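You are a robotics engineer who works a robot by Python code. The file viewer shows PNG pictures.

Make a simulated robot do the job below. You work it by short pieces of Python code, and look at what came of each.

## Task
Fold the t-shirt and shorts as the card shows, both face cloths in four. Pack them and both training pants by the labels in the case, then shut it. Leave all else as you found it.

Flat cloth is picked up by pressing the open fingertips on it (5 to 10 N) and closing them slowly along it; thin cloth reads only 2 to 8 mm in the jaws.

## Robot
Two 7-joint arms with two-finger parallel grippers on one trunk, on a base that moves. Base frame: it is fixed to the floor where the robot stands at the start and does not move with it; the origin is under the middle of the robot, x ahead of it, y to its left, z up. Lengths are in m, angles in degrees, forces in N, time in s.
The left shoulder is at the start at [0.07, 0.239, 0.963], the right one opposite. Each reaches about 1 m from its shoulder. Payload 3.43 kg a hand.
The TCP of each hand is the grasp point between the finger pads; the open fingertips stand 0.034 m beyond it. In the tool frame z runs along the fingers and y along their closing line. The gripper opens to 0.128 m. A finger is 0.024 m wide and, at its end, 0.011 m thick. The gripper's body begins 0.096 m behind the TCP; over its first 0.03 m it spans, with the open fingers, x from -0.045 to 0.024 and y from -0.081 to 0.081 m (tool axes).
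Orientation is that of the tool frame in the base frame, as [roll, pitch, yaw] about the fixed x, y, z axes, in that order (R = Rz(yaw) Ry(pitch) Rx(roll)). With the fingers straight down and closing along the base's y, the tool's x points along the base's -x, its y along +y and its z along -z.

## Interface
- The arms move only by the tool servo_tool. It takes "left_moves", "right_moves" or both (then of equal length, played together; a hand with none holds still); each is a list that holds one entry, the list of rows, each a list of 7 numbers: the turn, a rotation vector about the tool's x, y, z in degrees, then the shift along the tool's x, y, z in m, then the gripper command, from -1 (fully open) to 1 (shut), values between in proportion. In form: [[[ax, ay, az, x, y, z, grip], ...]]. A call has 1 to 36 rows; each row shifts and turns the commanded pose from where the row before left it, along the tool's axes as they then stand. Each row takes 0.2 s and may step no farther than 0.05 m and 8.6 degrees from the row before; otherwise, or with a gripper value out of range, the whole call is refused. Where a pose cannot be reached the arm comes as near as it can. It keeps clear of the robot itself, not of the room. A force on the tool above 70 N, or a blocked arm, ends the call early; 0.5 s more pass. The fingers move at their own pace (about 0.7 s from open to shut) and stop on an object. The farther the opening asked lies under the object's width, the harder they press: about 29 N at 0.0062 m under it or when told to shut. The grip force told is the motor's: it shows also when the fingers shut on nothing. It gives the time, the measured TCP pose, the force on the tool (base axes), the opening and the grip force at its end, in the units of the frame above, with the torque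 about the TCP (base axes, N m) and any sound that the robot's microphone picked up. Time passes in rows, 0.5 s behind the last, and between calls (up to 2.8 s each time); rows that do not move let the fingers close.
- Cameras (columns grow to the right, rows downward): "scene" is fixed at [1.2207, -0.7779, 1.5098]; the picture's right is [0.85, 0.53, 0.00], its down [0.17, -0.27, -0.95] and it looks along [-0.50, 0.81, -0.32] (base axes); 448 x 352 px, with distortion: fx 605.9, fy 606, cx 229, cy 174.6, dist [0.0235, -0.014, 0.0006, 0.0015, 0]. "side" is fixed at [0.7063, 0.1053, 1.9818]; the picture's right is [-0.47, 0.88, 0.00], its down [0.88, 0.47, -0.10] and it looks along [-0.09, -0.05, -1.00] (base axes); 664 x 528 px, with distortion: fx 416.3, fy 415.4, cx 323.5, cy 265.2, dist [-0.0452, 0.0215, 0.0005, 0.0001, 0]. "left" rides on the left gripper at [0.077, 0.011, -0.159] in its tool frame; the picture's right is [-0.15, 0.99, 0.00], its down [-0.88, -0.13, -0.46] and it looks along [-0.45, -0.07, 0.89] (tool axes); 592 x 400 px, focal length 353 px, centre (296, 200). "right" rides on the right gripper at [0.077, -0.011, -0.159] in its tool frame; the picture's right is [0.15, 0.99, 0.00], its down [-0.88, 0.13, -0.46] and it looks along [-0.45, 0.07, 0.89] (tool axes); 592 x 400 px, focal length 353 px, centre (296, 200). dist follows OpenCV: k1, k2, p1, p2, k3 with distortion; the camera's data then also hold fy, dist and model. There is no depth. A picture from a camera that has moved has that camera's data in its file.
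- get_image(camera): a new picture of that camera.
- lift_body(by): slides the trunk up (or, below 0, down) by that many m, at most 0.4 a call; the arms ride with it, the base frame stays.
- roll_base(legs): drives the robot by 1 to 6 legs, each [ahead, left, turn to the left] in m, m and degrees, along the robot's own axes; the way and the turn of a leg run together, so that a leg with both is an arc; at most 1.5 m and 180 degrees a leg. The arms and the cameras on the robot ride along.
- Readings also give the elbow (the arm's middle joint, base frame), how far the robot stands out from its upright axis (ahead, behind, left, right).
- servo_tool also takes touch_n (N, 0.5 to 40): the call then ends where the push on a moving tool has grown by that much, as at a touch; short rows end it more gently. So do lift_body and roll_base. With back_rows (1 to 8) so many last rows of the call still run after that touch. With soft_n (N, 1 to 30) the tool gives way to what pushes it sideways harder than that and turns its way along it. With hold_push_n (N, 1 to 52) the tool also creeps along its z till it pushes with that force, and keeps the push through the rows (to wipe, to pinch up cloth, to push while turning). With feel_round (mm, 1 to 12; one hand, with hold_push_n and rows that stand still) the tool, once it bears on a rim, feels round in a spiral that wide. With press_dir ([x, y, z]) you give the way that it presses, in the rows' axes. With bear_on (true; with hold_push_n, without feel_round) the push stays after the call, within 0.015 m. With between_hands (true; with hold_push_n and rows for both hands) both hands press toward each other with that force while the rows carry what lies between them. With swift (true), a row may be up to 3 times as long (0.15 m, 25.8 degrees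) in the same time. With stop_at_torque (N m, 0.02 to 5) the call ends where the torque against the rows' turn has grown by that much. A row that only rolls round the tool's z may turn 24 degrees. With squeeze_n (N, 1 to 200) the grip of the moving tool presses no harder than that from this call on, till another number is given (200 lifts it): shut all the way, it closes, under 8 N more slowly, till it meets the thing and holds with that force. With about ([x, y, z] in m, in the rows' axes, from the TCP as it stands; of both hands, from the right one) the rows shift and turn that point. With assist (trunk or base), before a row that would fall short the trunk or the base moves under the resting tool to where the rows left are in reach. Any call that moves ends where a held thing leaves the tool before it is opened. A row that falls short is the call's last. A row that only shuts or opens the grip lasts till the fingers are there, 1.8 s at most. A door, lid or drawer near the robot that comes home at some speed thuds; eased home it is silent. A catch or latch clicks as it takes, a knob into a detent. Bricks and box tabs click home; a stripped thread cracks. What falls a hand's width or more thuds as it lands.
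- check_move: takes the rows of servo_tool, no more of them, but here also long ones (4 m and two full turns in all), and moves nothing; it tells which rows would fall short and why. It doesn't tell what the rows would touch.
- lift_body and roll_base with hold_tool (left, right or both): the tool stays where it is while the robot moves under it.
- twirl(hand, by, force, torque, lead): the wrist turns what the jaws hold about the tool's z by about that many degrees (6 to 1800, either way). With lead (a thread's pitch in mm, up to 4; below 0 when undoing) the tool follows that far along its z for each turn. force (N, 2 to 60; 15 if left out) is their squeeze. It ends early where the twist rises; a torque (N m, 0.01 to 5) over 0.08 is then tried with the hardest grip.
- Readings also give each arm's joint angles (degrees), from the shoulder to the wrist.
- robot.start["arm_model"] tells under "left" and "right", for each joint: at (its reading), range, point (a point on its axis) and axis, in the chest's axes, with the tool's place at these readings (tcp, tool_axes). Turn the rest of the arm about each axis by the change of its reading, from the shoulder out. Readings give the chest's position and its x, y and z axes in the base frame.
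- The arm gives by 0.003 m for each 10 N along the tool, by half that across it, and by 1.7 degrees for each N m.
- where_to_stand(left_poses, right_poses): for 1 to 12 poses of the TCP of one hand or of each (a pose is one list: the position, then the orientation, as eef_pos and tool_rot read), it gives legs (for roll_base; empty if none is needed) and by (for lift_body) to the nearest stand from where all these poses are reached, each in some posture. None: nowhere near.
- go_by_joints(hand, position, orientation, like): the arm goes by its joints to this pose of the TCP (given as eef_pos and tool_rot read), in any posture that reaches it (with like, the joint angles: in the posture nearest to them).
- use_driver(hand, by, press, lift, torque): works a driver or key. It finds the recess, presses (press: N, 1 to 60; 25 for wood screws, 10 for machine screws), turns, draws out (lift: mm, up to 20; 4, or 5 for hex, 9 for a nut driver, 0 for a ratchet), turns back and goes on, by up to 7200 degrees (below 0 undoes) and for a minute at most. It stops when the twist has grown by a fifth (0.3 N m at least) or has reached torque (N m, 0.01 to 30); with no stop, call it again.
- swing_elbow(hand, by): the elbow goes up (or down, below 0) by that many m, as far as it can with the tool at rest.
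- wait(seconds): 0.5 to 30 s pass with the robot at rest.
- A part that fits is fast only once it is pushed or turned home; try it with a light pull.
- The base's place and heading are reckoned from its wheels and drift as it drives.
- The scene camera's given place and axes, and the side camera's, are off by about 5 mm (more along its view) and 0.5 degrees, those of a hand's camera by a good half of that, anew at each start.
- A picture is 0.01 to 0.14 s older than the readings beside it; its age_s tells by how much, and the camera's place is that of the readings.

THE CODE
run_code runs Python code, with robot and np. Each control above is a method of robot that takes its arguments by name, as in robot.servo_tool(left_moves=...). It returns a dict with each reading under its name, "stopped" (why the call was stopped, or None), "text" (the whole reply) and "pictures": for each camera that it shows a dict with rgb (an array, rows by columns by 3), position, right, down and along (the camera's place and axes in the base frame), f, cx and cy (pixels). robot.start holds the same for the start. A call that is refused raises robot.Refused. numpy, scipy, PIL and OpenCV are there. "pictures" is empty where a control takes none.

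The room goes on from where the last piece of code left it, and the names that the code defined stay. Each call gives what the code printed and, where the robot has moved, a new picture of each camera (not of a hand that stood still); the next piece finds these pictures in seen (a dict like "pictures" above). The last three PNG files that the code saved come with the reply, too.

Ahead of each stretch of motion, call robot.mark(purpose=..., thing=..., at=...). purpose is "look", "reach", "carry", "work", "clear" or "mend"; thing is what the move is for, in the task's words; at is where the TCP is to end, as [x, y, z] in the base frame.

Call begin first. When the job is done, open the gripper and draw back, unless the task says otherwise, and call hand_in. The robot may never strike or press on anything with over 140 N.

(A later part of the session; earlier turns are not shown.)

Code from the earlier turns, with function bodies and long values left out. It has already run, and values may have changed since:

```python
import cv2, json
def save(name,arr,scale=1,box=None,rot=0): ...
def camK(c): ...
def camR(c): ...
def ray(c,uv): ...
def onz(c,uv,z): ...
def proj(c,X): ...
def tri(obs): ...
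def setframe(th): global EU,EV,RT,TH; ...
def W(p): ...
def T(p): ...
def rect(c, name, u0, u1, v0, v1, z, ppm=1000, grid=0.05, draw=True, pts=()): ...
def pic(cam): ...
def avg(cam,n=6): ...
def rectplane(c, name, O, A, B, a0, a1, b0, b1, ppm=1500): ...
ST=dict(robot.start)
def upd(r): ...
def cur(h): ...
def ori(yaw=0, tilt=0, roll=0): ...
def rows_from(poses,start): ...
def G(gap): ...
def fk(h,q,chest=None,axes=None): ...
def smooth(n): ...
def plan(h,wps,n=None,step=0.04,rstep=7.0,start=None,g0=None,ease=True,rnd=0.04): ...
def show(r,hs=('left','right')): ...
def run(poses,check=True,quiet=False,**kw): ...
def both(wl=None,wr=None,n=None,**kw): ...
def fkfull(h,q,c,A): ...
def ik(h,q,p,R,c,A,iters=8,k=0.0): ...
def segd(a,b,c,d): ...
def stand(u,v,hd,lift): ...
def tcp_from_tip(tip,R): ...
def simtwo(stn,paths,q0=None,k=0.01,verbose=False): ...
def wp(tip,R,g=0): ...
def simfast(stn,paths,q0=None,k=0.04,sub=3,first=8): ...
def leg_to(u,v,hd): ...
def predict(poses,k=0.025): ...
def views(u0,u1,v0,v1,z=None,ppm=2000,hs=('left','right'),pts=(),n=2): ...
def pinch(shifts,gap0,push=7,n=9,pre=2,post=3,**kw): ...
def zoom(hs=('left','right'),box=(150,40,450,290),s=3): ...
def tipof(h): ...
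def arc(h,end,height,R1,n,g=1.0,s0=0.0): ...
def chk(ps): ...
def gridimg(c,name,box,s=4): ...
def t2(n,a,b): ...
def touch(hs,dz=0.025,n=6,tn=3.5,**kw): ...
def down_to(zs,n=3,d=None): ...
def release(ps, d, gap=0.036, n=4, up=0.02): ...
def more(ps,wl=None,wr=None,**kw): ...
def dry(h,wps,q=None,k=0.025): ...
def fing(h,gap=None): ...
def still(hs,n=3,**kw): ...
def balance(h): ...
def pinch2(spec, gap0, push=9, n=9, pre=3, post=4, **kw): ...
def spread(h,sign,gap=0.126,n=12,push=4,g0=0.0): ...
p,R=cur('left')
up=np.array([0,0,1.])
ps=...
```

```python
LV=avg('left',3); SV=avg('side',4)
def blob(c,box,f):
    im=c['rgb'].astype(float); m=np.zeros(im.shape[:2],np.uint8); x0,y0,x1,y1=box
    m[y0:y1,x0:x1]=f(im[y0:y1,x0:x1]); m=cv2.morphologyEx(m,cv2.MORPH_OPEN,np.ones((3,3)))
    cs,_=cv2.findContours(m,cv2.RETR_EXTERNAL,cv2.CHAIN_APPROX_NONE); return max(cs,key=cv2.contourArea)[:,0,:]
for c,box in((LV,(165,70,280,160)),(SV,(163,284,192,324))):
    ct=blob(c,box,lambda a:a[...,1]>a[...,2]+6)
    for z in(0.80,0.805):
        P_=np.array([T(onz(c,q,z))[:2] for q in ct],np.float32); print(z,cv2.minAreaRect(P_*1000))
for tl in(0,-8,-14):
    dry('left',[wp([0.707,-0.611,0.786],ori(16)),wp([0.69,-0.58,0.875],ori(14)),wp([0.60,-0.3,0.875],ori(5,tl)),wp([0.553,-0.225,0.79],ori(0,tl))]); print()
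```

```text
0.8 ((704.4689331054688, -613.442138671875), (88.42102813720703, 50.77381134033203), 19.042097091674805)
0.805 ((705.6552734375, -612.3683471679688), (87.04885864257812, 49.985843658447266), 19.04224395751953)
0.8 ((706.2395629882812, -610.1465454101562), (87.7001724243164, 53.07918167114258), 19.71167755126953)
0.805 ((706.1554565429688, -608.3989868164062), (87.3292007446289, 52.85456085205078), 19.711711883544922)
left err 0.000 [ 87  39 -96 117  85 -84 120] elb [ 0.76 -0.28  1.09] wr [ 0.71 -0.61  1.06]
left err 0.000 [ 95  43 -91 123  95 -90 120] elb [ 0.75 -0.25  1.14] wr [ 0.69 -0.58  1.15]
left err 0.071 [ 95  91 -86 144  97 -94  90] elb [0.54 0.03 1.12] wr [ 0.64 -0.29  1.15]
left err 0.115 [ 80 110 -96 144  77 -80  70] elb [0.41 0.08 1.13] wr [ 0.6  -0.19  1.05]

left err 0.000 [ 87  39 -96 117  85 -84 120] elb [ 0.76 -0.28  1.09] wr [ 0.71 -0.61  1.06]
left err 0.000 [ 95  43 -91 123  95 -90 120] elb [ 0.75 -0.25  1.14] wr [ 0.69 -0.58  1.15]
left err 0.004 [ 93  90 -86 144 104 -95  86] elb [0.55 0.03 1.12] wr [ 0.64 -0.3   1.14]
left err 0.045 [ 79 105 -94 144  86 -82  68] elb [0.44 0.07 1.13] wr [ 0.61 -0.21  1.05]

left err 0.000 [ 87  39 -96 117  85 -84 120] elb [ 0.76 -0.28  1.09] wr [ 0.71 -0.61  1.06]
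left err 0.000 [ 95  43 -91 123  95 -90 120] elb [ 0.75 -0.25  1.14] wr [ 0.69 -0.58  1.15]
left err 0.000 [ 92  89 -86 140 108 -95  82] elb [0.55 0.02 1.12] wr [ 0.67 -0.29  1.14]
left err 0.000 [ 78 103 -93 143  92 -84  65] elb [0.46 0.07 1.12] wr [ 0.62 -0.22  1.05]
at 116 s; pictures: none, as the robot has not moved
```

```python
pp={'left':[wp([0.956,-0.895,0.785],ori(-90)),wp([0.94,-0.895,0.91],ori(-90)),wp([0.72,-0.895,0.80],ori(-90,0,20))],
    'right':[wp([0.956,-1.075,0.785],ori(-90)),wp([0.94,-1.075,0.91],ori(-90)),wp([0.72,-1.075,0.80],ori(-90,0,20))]}
pc={'left':[wp([0.958,-0.615,0.785],ori(-90,-20)),wp([0.94,-0.66,0.91],ori(-90,-10)),wp([0.72,-0.72,0.80],ori(-90,0,20))],
    'right':[wp([0.958,-0.80,0.785],ori(-90,-20)),wp([0.94,-0.845,0.91],ori(-90,-10)),wp([0.72,-0.905,0.80],ori(-90,0,20))]}
for stn in[(0.22,-0.84,0,0.15),(0.23,-0.83,-5,0.12),(0.24,-0.83,-3,0.15)]:
  for P_ in(pp,pc):
    w,d,l,log,_=simfast(stn,P_,k=0.025); print(stn,round(w,4),round(d,2),round(l,2)); [print('   ',x) for x in log]
```

```text
(0.22, -0.84, 0, 0.15) 0.0 0.18 0.92
    [('l', [86, -4, -92, 45, 88, -86, -41], [0.71, -0.66, 1.08]), ('r', [88, 29, -95, 69, -90, 83, -51], [0.68, -1.26, 1.09])]
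    [('l', [94, -2, -87, 52, 92, -95, -36], [0.71, -0.64, 1.15]), ('r', [98, 31, -93, 73, -84, 93, -48], [0.67, -1.28, 1.16])]
    [('l', [89, 8, -99, 119, 66, -90, 22], [0.72, -0.57, 1.1]), ('r', [89, 53, -101, 138, -119, 82, -2], [0.57, -1.4, 1.1])]
(0.22, -0.84, 0, 0.15) 0.0 0.17 0.87
    [('l', [89, 19, -101, 65, 80, -94, -43], [0.7, -0.49, 1.1]), ('r', [83, 10, -88, 59, -83, 72, -44], [0.71, -1.12, 1.06])]
    [('l', [97, 22, -93, 71, 90, -99, -41], [0.7, -0.47, 1.16]), ('r', [95, 13, -90, 65, -80, 85, -37], [0.71, -1.14, 1.15])]
    [('l', [87, 34, -98, 135, 62, -89, 12], [0.66, -0.39, 1.09]), ('r', [94, 24, -106, 131, -116, 83, 20], [0.69, -1.23, 1.13])]
(0.23, -0.83, -5, 0.12) 0.0 0.18 0.9
    [('l', [88, 5, -92, 58, 89, -88, -33], [0.75, -0.63, 1.07]), ('r', [90, 24, -95, 66, -88, 85, -53], [0.67, -1.25, 1.08])]
    [('l', [97, 6, -87, 61, 94, -97, -30], [0.74, -0.62, 1.14]), ('r', [100, 25, -93, 69, -82, 94, -51], [0.66, -1.26, 1.15])]
    [('l', [93, 11, -98, 123, 71, -91, 28], [0.75, -0.58, 1.1]), ('r', [93, 49, -100, 137, -114, 81, -4], [0.55, -1.4, 1.1])]
(0.23, -0.83, -5, 0.12) 0.0 0.17 0.95
    [('l', [92, 27, -101, 75, 82, -96, -38], [0.73, -0.47, 1.09]), ('r', [85, 5, -88, 57, -81, 74, -45], [0.7, -1.12, 1.05])]
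    [('l', [100, 29, -93, 78, 92, -102, -36], [0.72, -0.45, 1.15]), ('r', [98, 6, -89, 61, -78, 88, -40], [0.7, -1.13, 1.14])]
    [('l', [91, 38, -98, 140, 66, -91, 18], [0.7, -0.39, 1.09]), ('r', [98, 20, -105, 130, -111, 82, 18], [0.67, -1.23, 1.14])]
(0.24, -0.83, -3, 0.15) 0.0 0.18 0.94
    [('l', [86, 3, -92, 57, 88, -86, -33], [0.75, -0.63, 1.08]), ('r', [88, 28, -95, 71, -90, 83, -50], [0.68, -1.27, 1.09])]
    [('l', [95, 4, -87, 62, 93, -95, -29], [0.75, -0.62, 1.15]), ('r', [98, 30, -93, 75, -84, 92, -48], [0.67, -1.28, 1.16])]
    [('l', [90, 9, -100, 122, 67, -91, 28], [0.75, -0.58, 1.11]), ('r', [89, 52, -101, 140, -120, 82, -2], [0.57, -1.4, 1.1])]
(0.24, -0.83, -3, 0.15) 0.0 0.17 0.94
    [('l', [90, 25, -102, 74, 81, -94, -37], [0.73, -0.47, 1.1]), ('r', [83, 9, -89, 62, -83, 72, -42], [0.72, -1.13, 1.06])]
    [('l', [98, 27, -93, 80, 91, -100, -35], [0.72, -0.45, 1.16]), ('r', [95, 11, -90, 68, -80, 85, -36], [0.72, -1.15, 1.15])]
    [('l', [88, 35, -100, 140, 61, -91, 19], [0.7, -0.39, 1.09]), ('r', [94, 22, -106, 133, -116, 83, 21], [0.7, -1.23, 1.14])]
at 116 s; pictures: none, as the robot has not moved
```

```python
lg=leg_to(0.22,-0.835,0); print(lg)
robot.mark(purpose='reach',thing='face cloths',at=list(W([0.93,-1.11,0.98])))
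r=upd(robot.roll_base(legs=[lg])); show(r); print(ST['robot x, y, heading'],T(ST['chest position']))
V2=views(0.65,1.15,-1.25,-0.55,z=0.784,ppm=1400)
rect(avg('side',6),'top.png',0.45,0.95,-0.65,-0.2,0.795,ppm=2000);
```

```text
[0.11702294830471179, -0.28880061679093555, 25.2]
t 118.5 stopped None
left T [ 0.7983 -0.6703  0.964 ] rot [179.7, 0.0, 140.1] F [ 0.5 -0.2  0.1] gap 0.0407 gf 0.1 elb [ 0.64 -0.37  1.17] q [99.1, 37.7, -89.0, 105.2, 98.3, -94.4, 3.6]
right T [ 0.9308 -1.1163  0.984 ] rot [-180.0, 0.2, 139.7] F [-0.2  0.2 -0.4] gap 0.0329 gf 0.1 elb [ 0.65 -1.3   1.17] q [98.9, 34.5, -88.8, 73.7, -84.9, 98.0, -75.8]
[0.548, -0.6804, 24.6] [ 0.2168 -0.8465  1.1127]
at 119 s; pictures: scene, right, left, side, left_top.png, right_top.png, top.png
```

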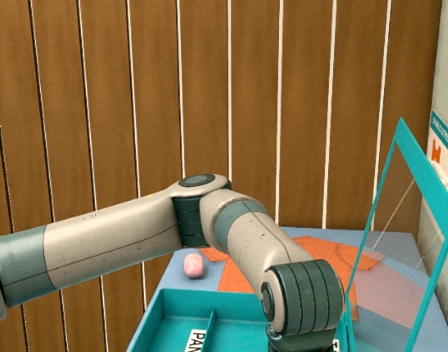

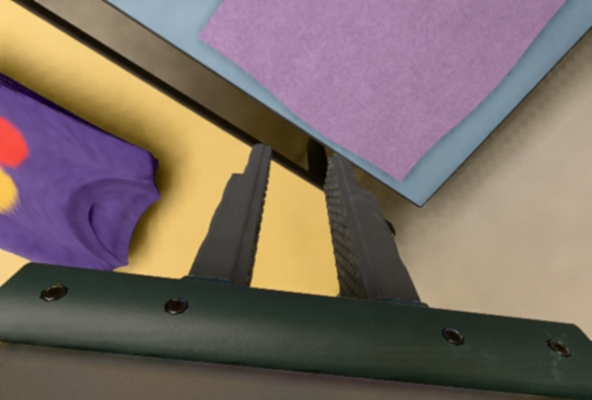

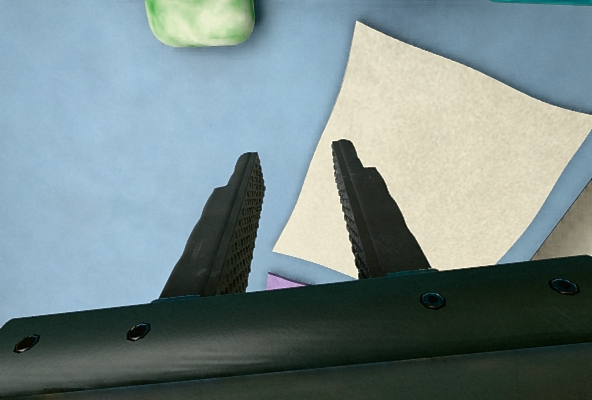

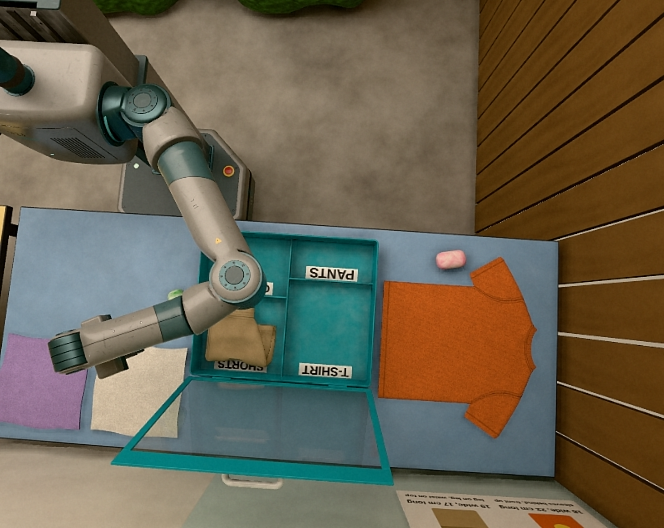

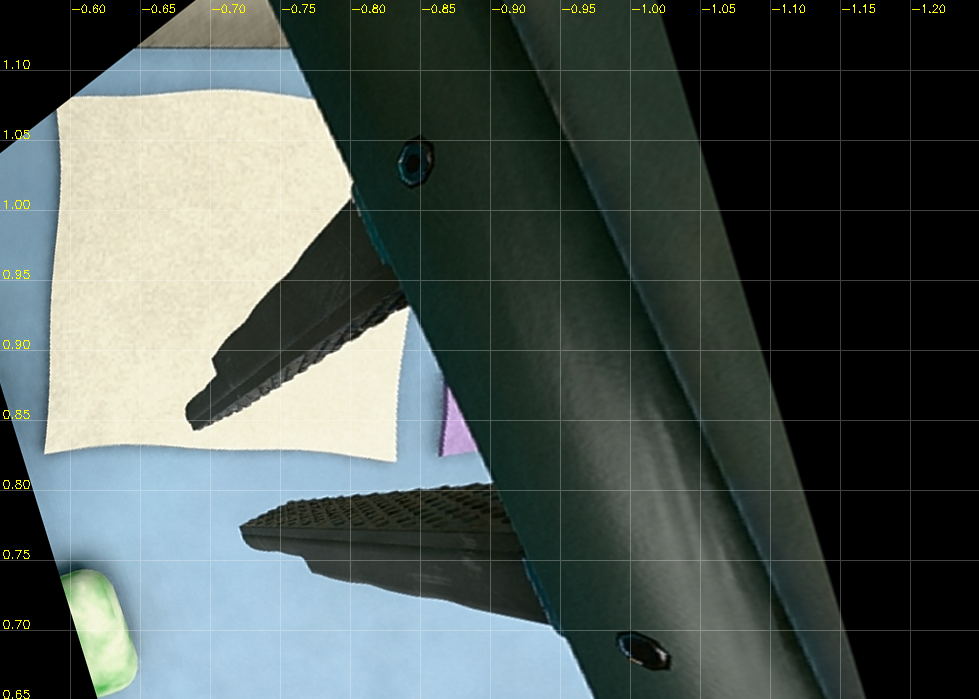

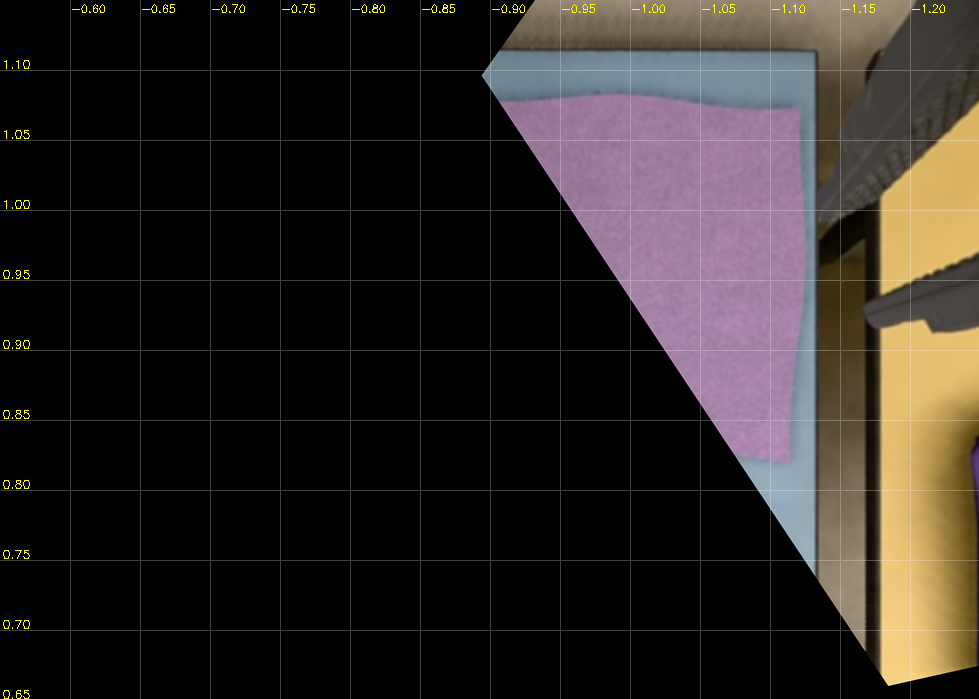

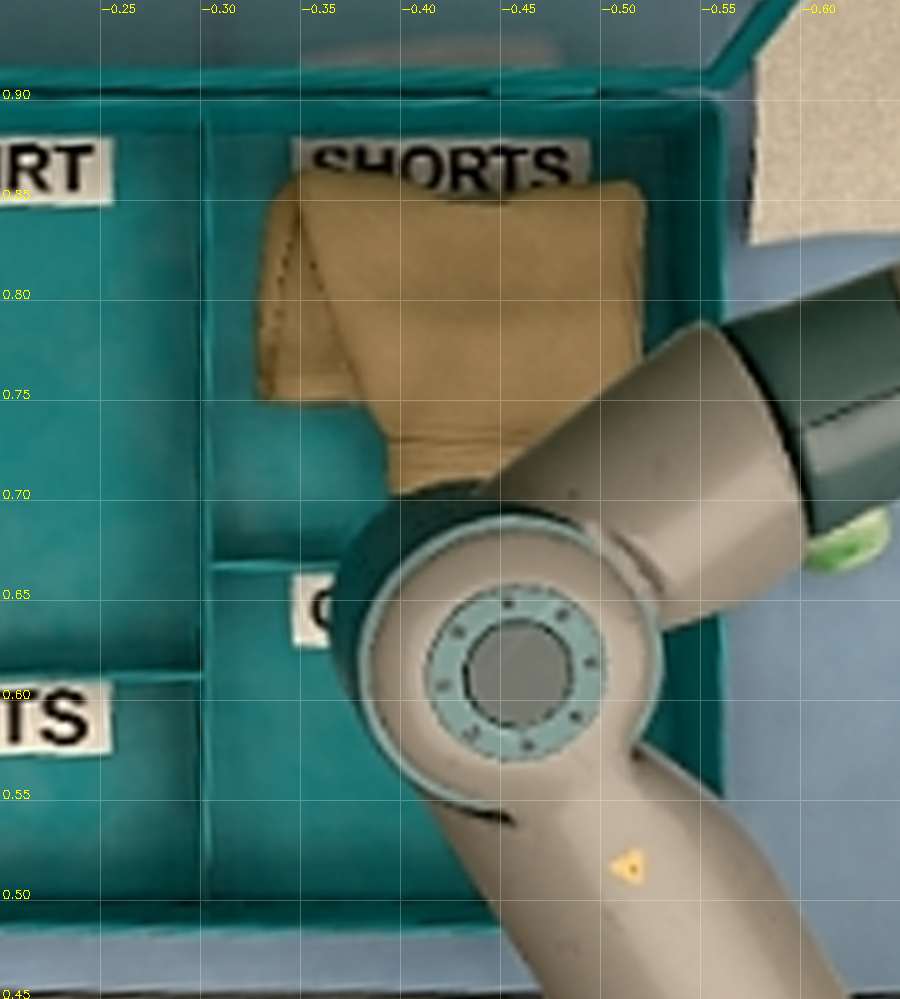

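```python
g=G(0.045)
ps=both([wp([0.92,-0.86,0.87],ori(-86),g),wp([0.953,-0.897,0.83],ori(-91),g),wp([0.953,-0.897,0.790],ori(-91),g)],
        [wp([0.945,-1.10,0.87],ori(-88),g),wp([0.948,-1.09,0.83],ori(-91),g),wp([0.948,-1.09,0.790],ori(-91),g)],step=0.03,rnd=0.03)
predict(ps); print(chk(ps))
robot.mark(purpose='reach',thing='purple face cloth',at=list(ps['left'][-1][0]))
r=run(ps)
still(['left','right'],5,hold_push_n=7); balance('left'); balance('right')
zoom(box=(0,0,592,290),s=1.6)
```

```text
left n 13 elbow min [ 0.65 -0.66  1.08] max [ 0.72 -0.38  1.17] wrist max [ 0.95 -0.68  1.2 ] err 0.000 lim 0.82 q [ 86.  -3. -91.  47.  87. -87. -41.]
right n 13 elbow min [ 0.65 -1.3   1.1 ] max [ 0.67 -1.28  1.17] wrist max [ 0.95 -1.09  1.21] err 0.000 lim 0.84 q [ 89.  31. -96.  70. -89.  83. -49.]
arms apart 0.19
every row is in reach
t 122.7 stopped None
left T [ 0.9536 -0.8978  0.8236] rot [180.0, -0.2, 113.6] F [-0.2 -0.1 -0.6] gap 0.0437 gf 0.1 elb [ 0.71 -0.66  1.09] q [86.8, -2.6, -93.1, 47.4, 89.5, -85.7, -40.7]
right T [ 0.9486 -1.0899  0.8241] rot [-179.9, 0.1, 113.3] F [-0.1  0.  -0.3] gap 0.0459 gf 0.1 elb [ 0.67 -1.28  1.09] q [86.7, 30.8, -92.1, 70.7, -91.5, 85.6, -48.9]
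  > left joints allow a turn about the tool's z of: [130.0, -210.0]
  > right joints allow a turn about the tool's z of: [220.0, -120.0]
left F tool [ 0.9  0.4 -8. ] load centre y -0.0151 of +-0.0259, x 0.0091 tool y in table [ 1.    -0.016  0.002] z 0.8178
right F tool [-0.8 -0.1 -7.5] load centre y 0.0006 of +-0.0256, x -0.0064 tool y in table [ 1.    -0.021  0.   ] z 0.8179
at 124 s; pictures: scene, right, left, side, zoom.png
```

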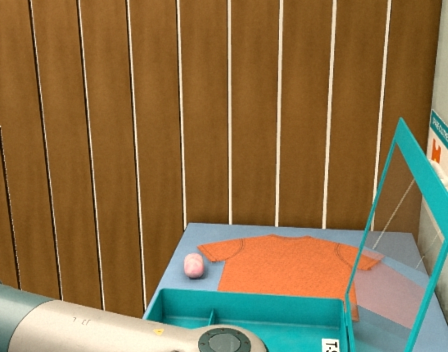

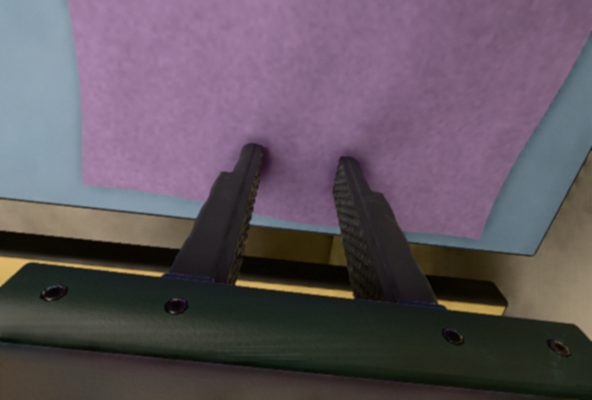

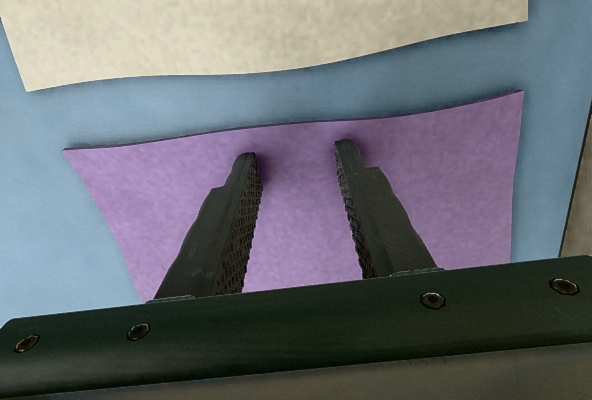

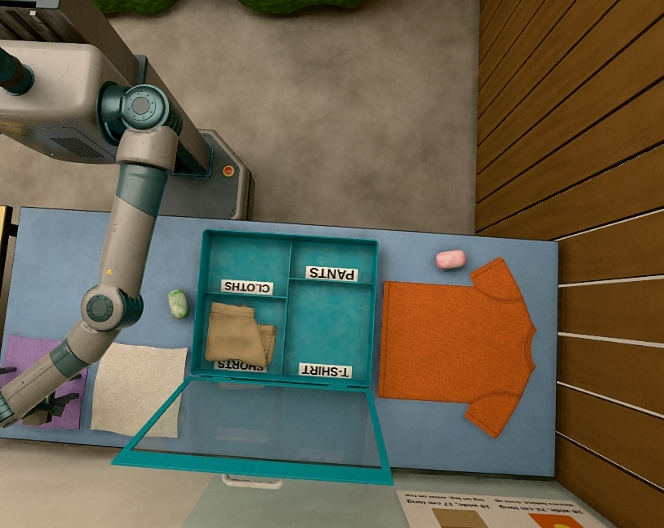

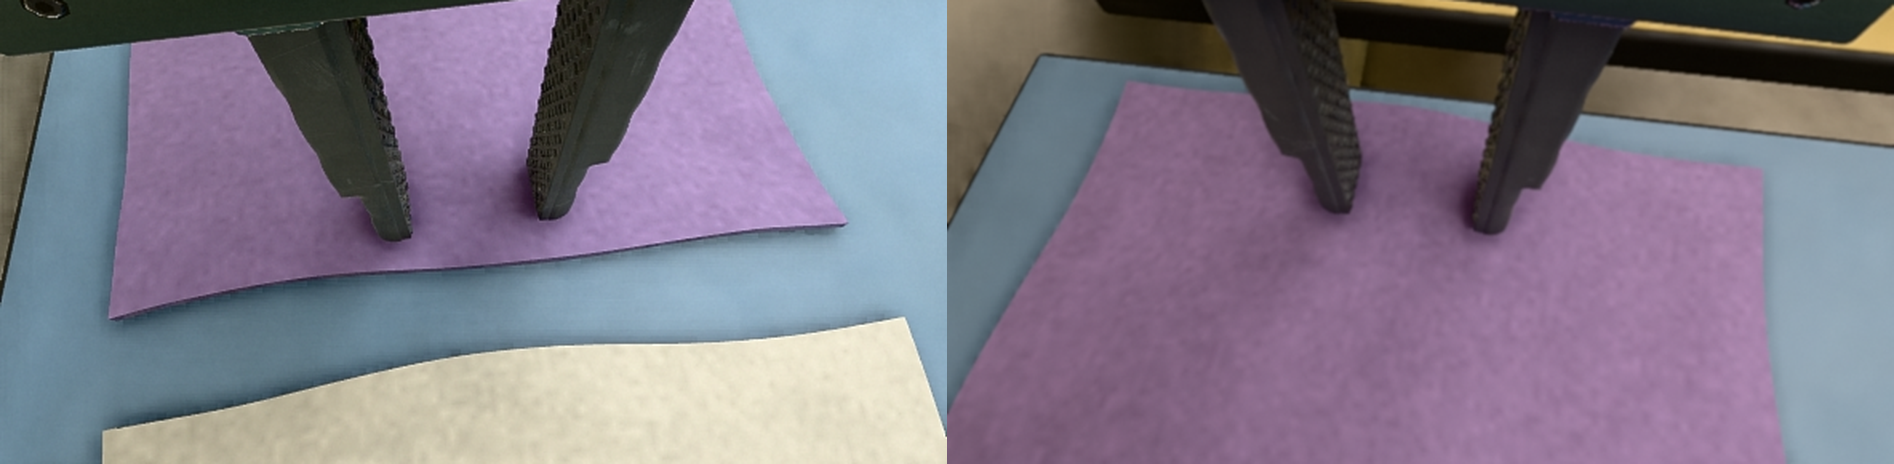

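```python
robot.mark(purpose='work',thing='purple face cloth',at=list(cur('left')[0]))
r=pinch2({'left':([0,0,0],-0.3,-0.3),'right':([0,0,0],0,0)},0.045,push=8,n=8,pre=1)
zoom(box=(0,0,592,290),s=1.6)
```

```text
t 133.1 stopped None
left T [ 0.9531 -0.8973  0.8179] rot [-179.7, 0.1, 113.4] F [-0.7 -0.6  7.6] gap 0.0063 gf 7.4 elb [ 0.71 -0.66  1.08] q [86.1, -2.8, -92.8, 46.5, 89.3, -85.5, -41.6]
right T [ 0.9484 -1.0902  0.8179] rot [179.7, -0.2, 113.7] F [-0.2  0.3  8.8] gap 0.0067 gf 12.6 elb [ 0.67 -1.28  1.08] q [86.1, 30.9, -92.0, 70.7, -92.0, 84.7, -49.4]
  > left joints allow a turn about the tool's z of: [130.0, -210.0]
  > right joints allow a turn about the tool's z of: [220.0, -120.0]
at 133 s; pictures: scene, right, left, side, zoom.png
```

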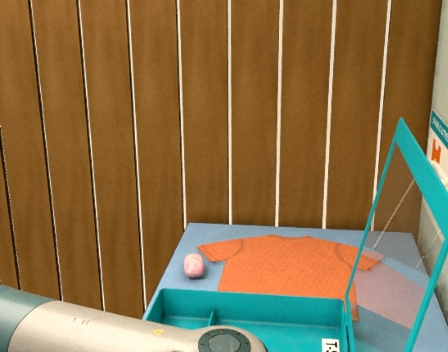

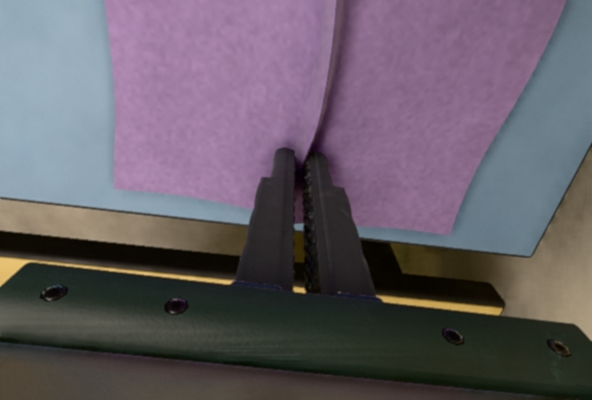

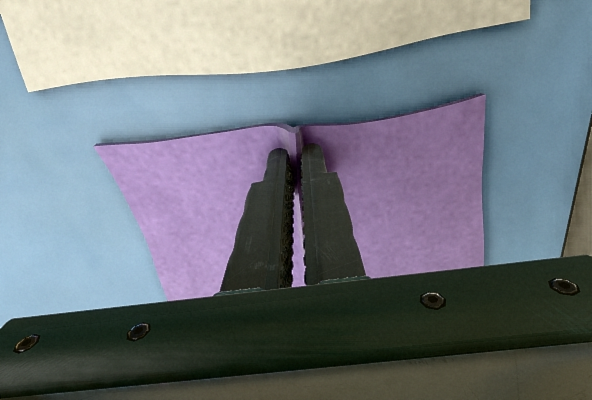

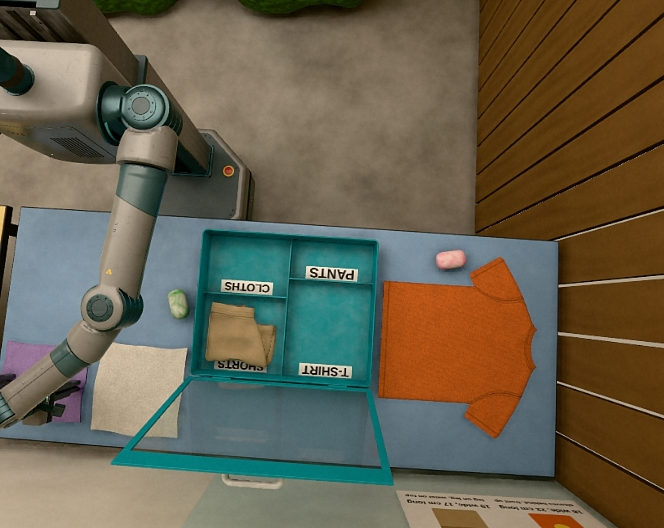

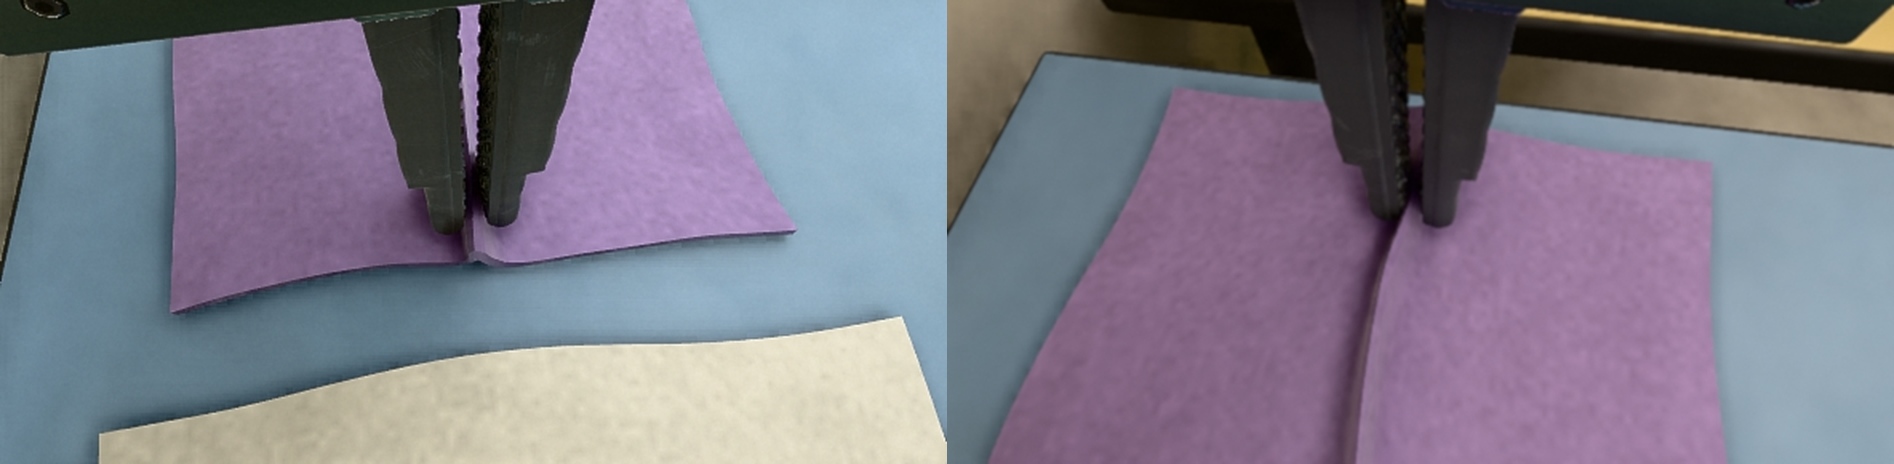

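```python
def both_same(path,base,**kw):
    # path: list of (du,dv,z,Rot,g) for the fingertips, from each hand's base point
    return both(*[[wp([base[h][0]+du,base[h][1]+dv,z],R,g) for du,dv,z,R,g in path] for h in('left','right')],**kw)
base={h:tipof(h) for h in('left','right')}
path=[(-0.005,0,0.897,ori(-91),1),(-0.06,0,0.893,ori(-91,0,5),1),(-0.125,0,0.868,ori(-91,0,12),1),(-0.245,0,0.796,ori(-91,0,28),1)]
ps=both_same(path,base,step=0.022,rnd=0.025)
predict(ps); print(chk(ps))
robot.mark(purpose='work',thing='purple face cloth',at=list(ps['left'][-1][0]))
r=run(ps)
zoom(box=(0,0,592,290),s=1.6)
```

```text
left n 21 elbow min [ 0.71 -0.66  1.09] max [ 0.71 -0.56  1.14] wrist max [ 0.95 -0.9   1.17] err 0.000 lim 0.82 q [  89.    7. -103.  125.   57.  -93.   30.]
right n 21 elbow min [ 0.55 -1.42  1.07] max [ 0.67 -1.28  1.15] wrist max [ 0.95 -1.09  1.17] err 0.010 lim 1.00 q [  83.   55.  -99.  144. -133.   87.    4.]
arms apart 0.19
right hand would fall short: row 21 (row 21: joint 4 at its end (1 is at the shoulder); short by 0.008 m and 1.0 degrees; the last pose is in reach with the trunk moved by 0.05 m; with assist the robot looks for a place from which the rows are in reach)
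NOT RUN: right hand would fall short: row 21 (row 21: joint 4 at its end (1 is at the shoulder); short by 0.008 m and 1.0 degrees; the last pose is in reach with the trunk moved by 0.05 m; with assist the robot looks for a place from which the rows are in reach)
Traceback (most recent call last):
  File "code53", line 10, in <module>
    r=run(ps)
  File "code6", line 52, in run
    print('NOT RUN:',c['text']); raise RuntimeError('reach')
                                 ^^^^^^^^^^^^^^^^^^^^^^^^^^^
RuntimeError: reach
at 133 s; pictures: scene, side
```

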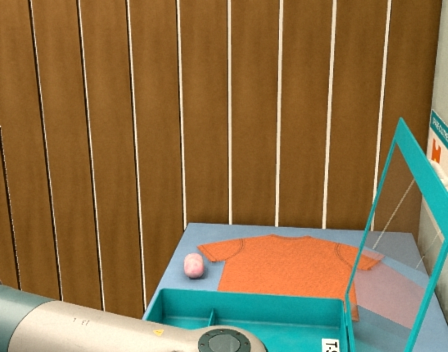

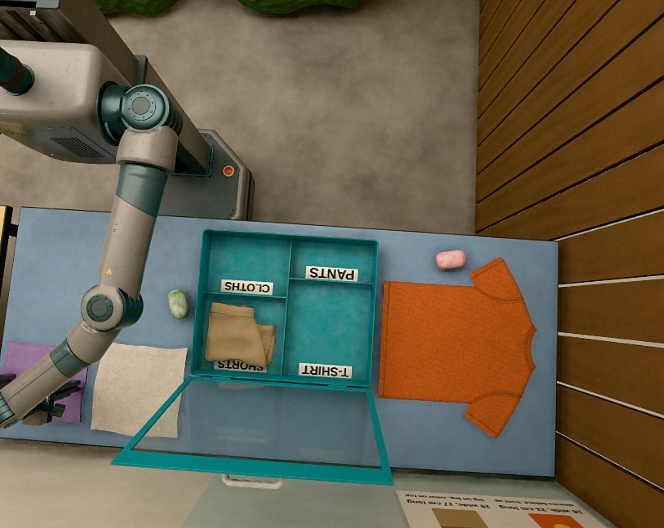

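```python
path=[(-0.002,0,0.897,ori(-91),1),(-0.05,0,0.892,ori(-91,0,5),1),(-0.112,0,0.866,ori(-91,0,12),1),(-0.228,0,0.796,ori(-91,0,25),1)]
ps=both_same(path,base,step=0.022,rnd=0.025)
robot.mark(purpose='work',thing='purple face cloth',at=list(ps['left'][-1][0]))
r=run(ps)
zoom(box=(0,0,592,290),s=1.6)
```

```text
t 138.4 stopped None
left T [ 0.7108 -0.8976  0.8236] rot [155.3, -0.2, 113.7] F [ 0.8 -0.6 -0.8] gap 0.0059 gf 5.9 elb [ 0.71 -0.58  1.1 ] q [89.4, 8.1, -101.9, 121.1, 60.6, -90.4, 24.8]
right T [ 0.7062 -1.0891  0.824 ] rot [155.3, 0.0, 113.3] F [1.3 1.6 0.4] gap 0.0044 gf 29.3 elb [ 0.55 -1.42  1.07] q [82.6, 54.7, -96.6, 140.9, -127.4, 85.0, 0.1]
  > left joints allow a turn about the tool's z of: [220.0, -160.0]
  > right joints allow a turn about the tool's z of: [200.0, -190.0]
at 138 s; pictures: scene, right, left, side, zoom.png
```

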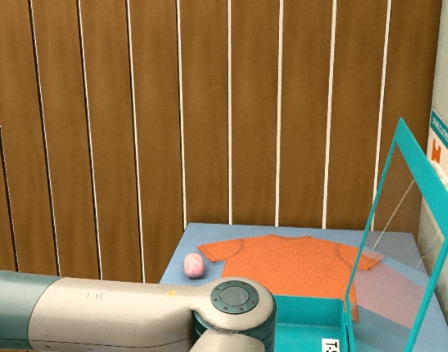

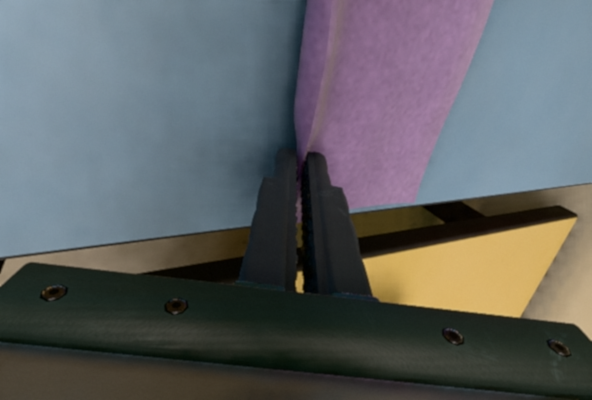

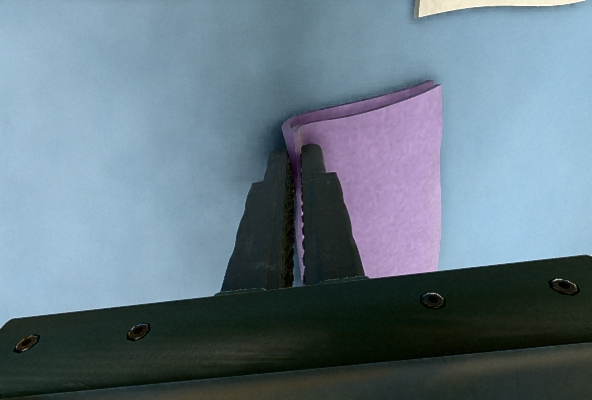

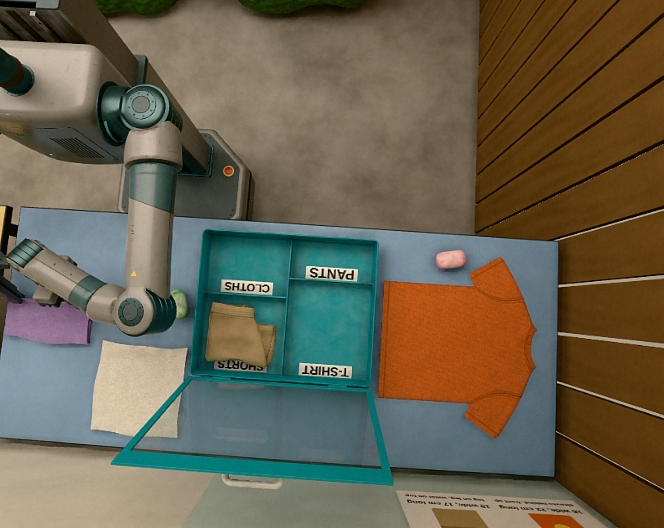

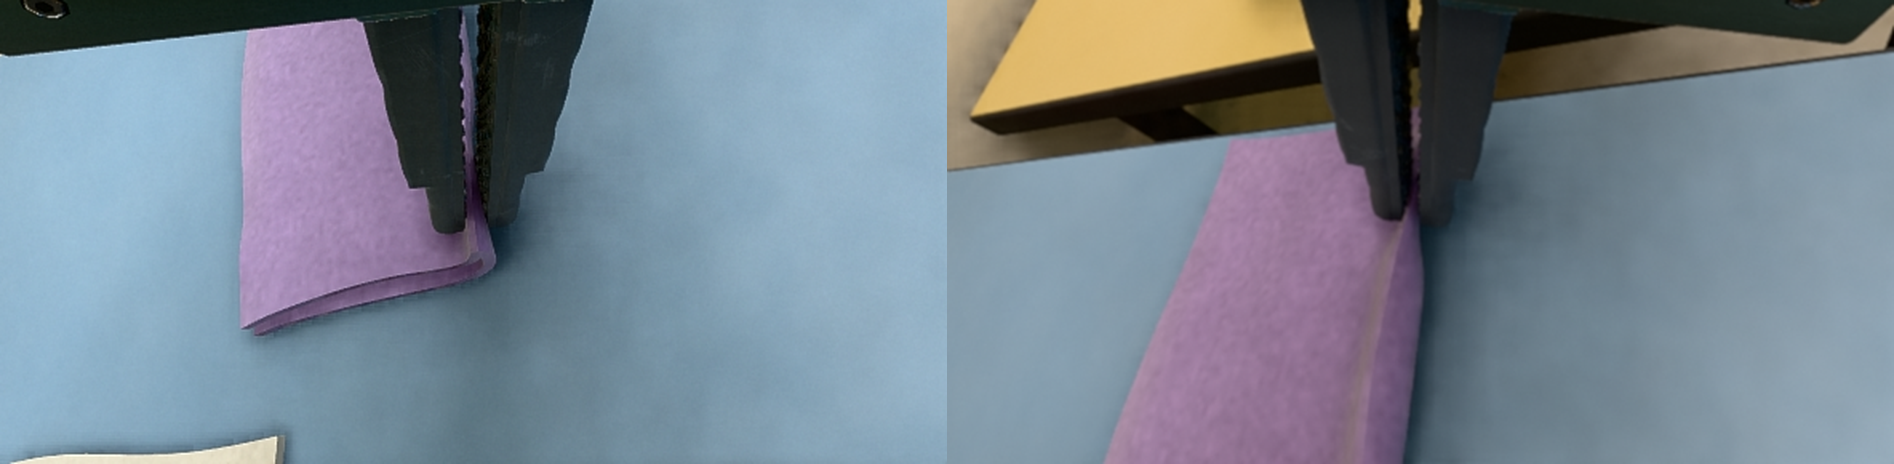

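```python
def open_rows(hs,gaps=(0.014,0.024,0.032),rise=(0,0.001,0.004)):
    return {h:[(cur(h)[0]+np.array([0,0,z]),cur(h)[1],G(g)) for g,z in zip(gaps,rise)] for h in hs}
ps=open_rows(('left','right'))
ps=more(ps,[wp([0.715,-0.897,0.84],ori(-91,0,20),G(0.034)),wp([0.735,-0.93,0.87],ori(-45,0,5),G(0.05)),wp([0.76,-0.99,0.845],ori(0),G(0.05))],
           [wp([0.715,-1.09,0.84],ori(-91,0,20),G(0.034)),wp([0.80,-1.20,0.93],ori(-90,0,5),G(0.045)),wp([0.90,-1.23,0.95],ori(-90),G(0.045))],step=0.03,rstep=7,rnd=0.03)
predict(ps); print(chk(ps))
robot.mark(purpose='reach',thing='purple face cloth',at=list(ps['left'][-1][0]))
r=run(ps)
V2=views(0.6,0.95,-1.2,-0.8,z=0.787,ppm=2000,hs=('left',),pts=fing('left'))
rect(avg('side',4),'top.png',0.6,0.95,-1.2,-0.8,0.785,ppm=2000);
```

```text
left n 21 elbow min [ 0.71 -0.66  1.1 ] max [ 0.71 -0.57  1.15] wrist max [ 0.76 -0.9   1.14] err 0.000 lim 0.80 q [ 92.  -2. -92.  86.  92. -88.  88.]
right n 21 elbow min [ 0.53 -1.44  1.07] max [ 0.6  -1.38  1.17] wrist max [ 0.9  -1.09  1.22] err 0.000 lim 0.96 q [100.  46. -91.  77. -84.  98. -59.]
arms apart 0.19
every row is in reach
t 144.1 stopped None
left T [ 0.7586 -0.9906  0.8788] rot [179.8, 0.4, -155.6] F [ 0.4  0.9 -0.3] gap 0.0507 gf 0.0 elb [ 0.71 -0.66  1.1 ] q [88.3, -1.7, -87.2, 86.6, 87.5, -92.9, 88.3]
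right T [ 0.8997 -1.2306  0.9832] rot [-180.0, 0.0, 114.5] F [-0.1  0.5 -0.3] gap 0.0448 gf 0.0 elb [ 0.6  -1.38  1.16] q [99.2, 46.5, -88.5, 78.0, -85.6, 99.3, -58.2]
  > left joints allow a turn about the tool's z of: [260.0, -90.0]
  > right joints allow a turn about the tool's z of: [230.0, -110.0]
at 144 s; pictures: scene, right, left, side, left_top.png, top.png
```

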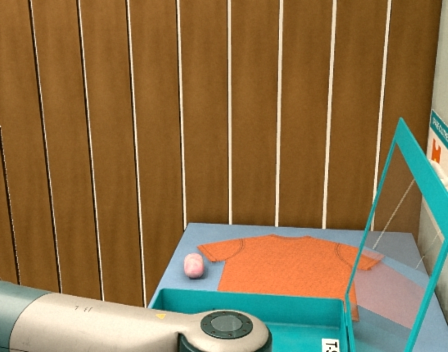

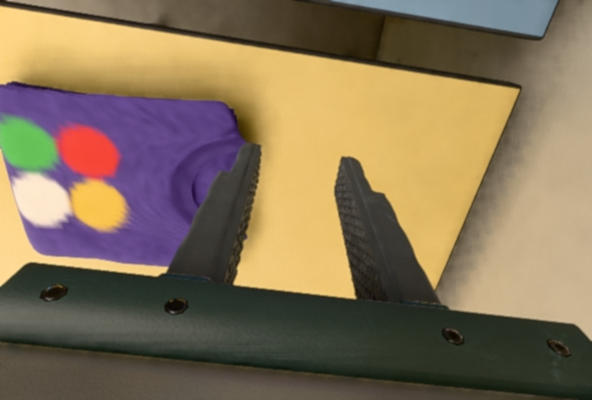

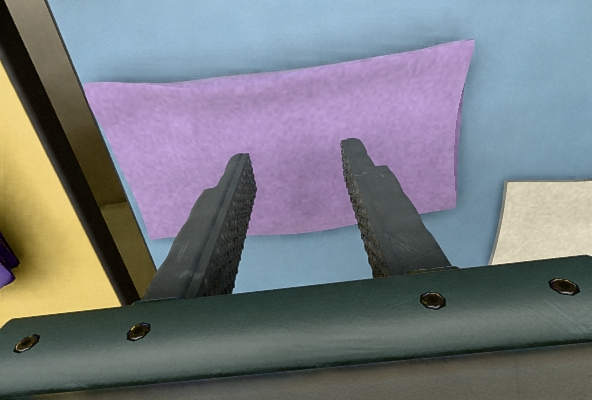

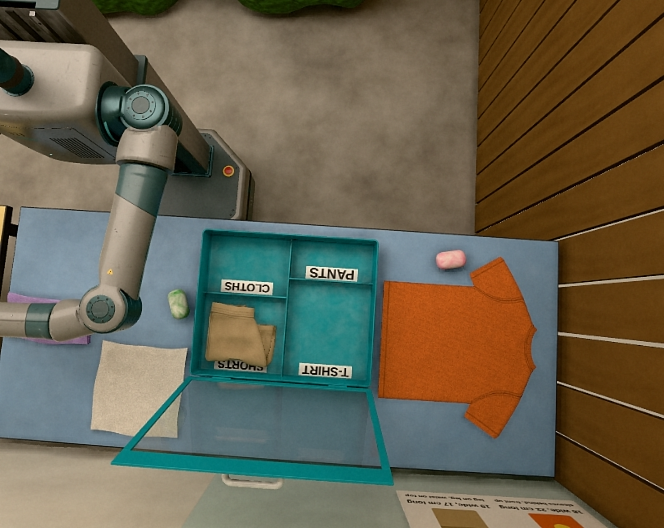

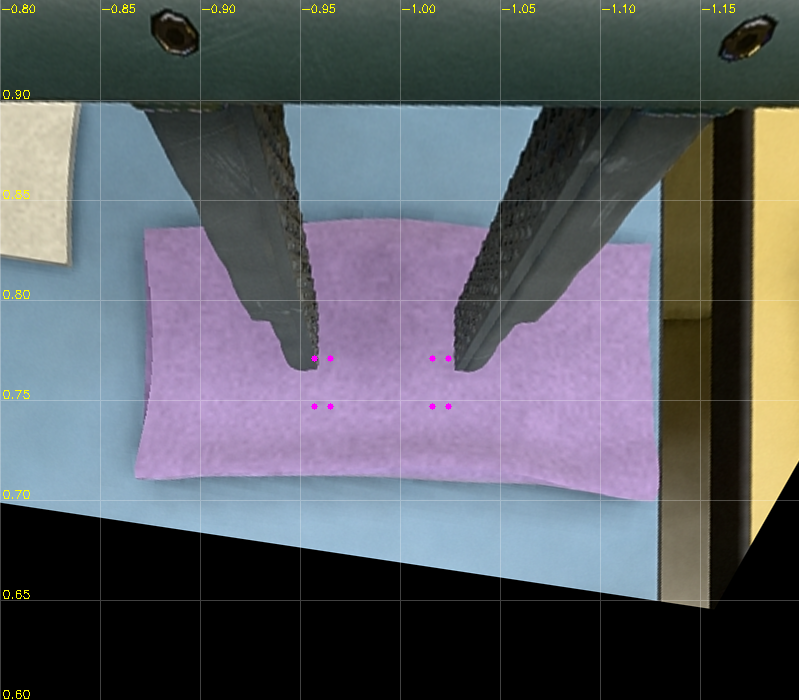

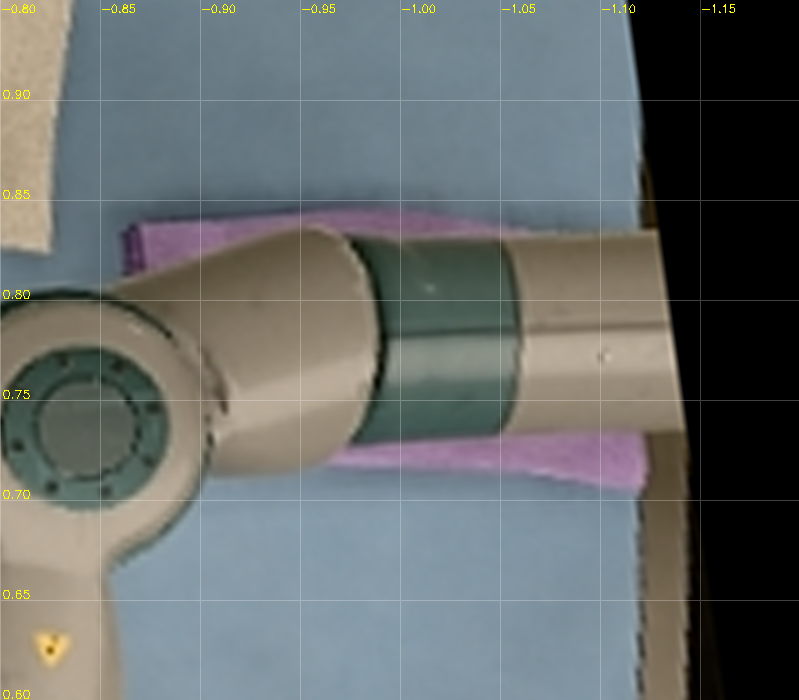

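```python
g=G(0.05)
robot.mark(purpose='work',thing='purple face cloth',at=list(W([0.77,-0.998,0.821])))
r=run(both([wp([0.77,-0.998,0.7905],ori(-1),g)],n=4),quiet=True)
still(['left'],4,hold_push_n=8); b=balance('left')
r=pinch2({'left':([0,0,0],0.6*b,0.6*b)},0.05,push=9,n=9,pre=1,post=5)
zoom(('left',),box=(0,0,592,290),s=2)
```

```text
left F tool [-0.5  0.2 -6.2] load centre y 0.0044 of +-0.0280, x 0.0196 tool y in table [ 0.021  1.    -0.002] z 0.8211
t 151.8 stopped None
left T [ 0.7707 -0.9982  0.8208] rot [-179.9, 0.2, -156.6] F [0.  0.8 8.6] gap 0.01 gf 27.7 elb [ 0.71 -0.66  1.06] q [83.4, -3.0, -89.8, 82.3, 83.1, -89.5, 84.2]
  > left joints allow a turn about the tool's z of: [250.0, -90.0]
at 152 s; pictures: scene, left, side, zoom.png
```

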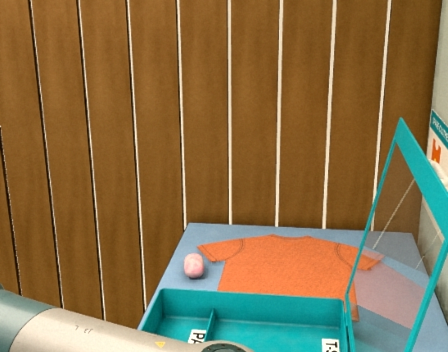

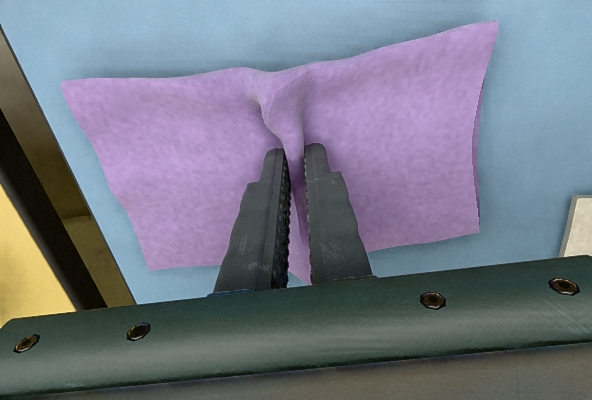

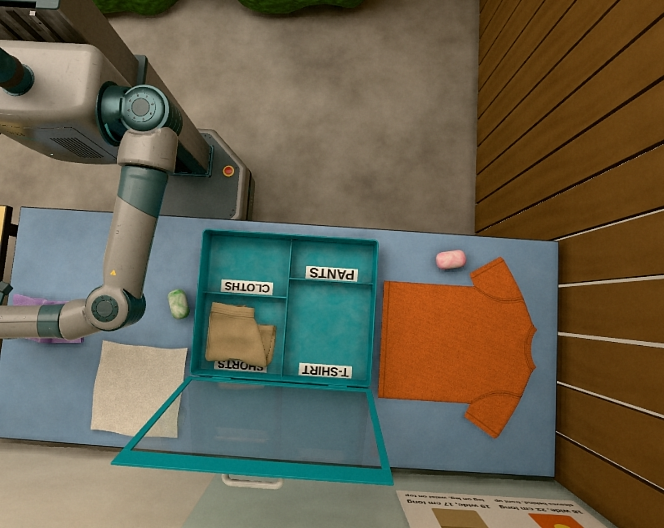

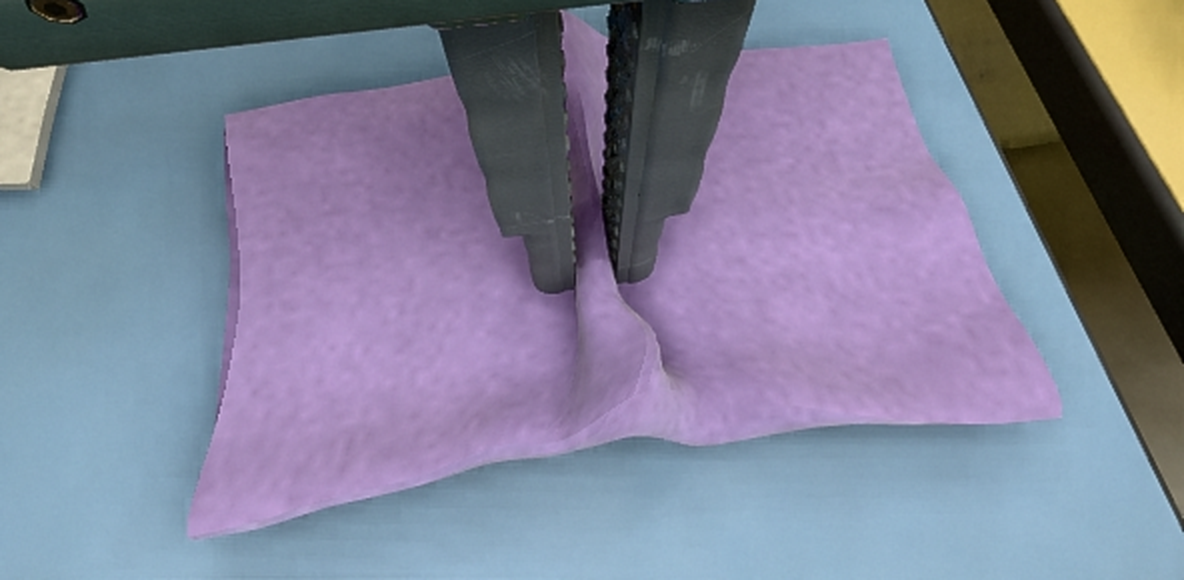

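```python
ps=both([wp([0.76,-0.99,0.90],ori(-1),1),wp([0.68,-0.78,0.975],ori(0),1),wp([0.585,-0.52,0.975],ori(0,0,-5),1),wp([0.578,-0.485,0.915],ori(0,0,-8),1)],step=0.033,rnd=0.05)
predict(ps); print(chk(ps))
robot.mark(purpose='carry',thing='purple face cloth',at=list(W([0.578,-0.335,0.836])))
r=run(ps)
V2=views(0.42,0.8,-0.65,-0.25,z=0.785,ppm=2000,hs=('left',),pts=fing('left'))
```

```text
left n 25 elbow min [ 0.37 -0.66  1.07] max [ 0.71 -0.19  1.2 ] wrist max [ 0.77 -0.45  1.24] err 0.000 lim 0.93 q [ 94.  83. -80. 139. 106. -92.  57.]
arms apart 0.27
every row is in reach
t 158.0 stopped None
left T [ 0.579  -0.4797  0.9445] rot [-172.1, -0.6, -155.6] F [ 0.  -0.1 -0.8] gap 0.0092 gf 24.8 elb [ 0.37 -0.19  1.12] q [85.7, 82.7, -71.4, 138.7, 105.2, -93.4, 57.5]
  > left joints allow a turn about the tool's z of: [230.0, -110.0]
at 158 s; pictures: scene, left, side, left_top.png
```

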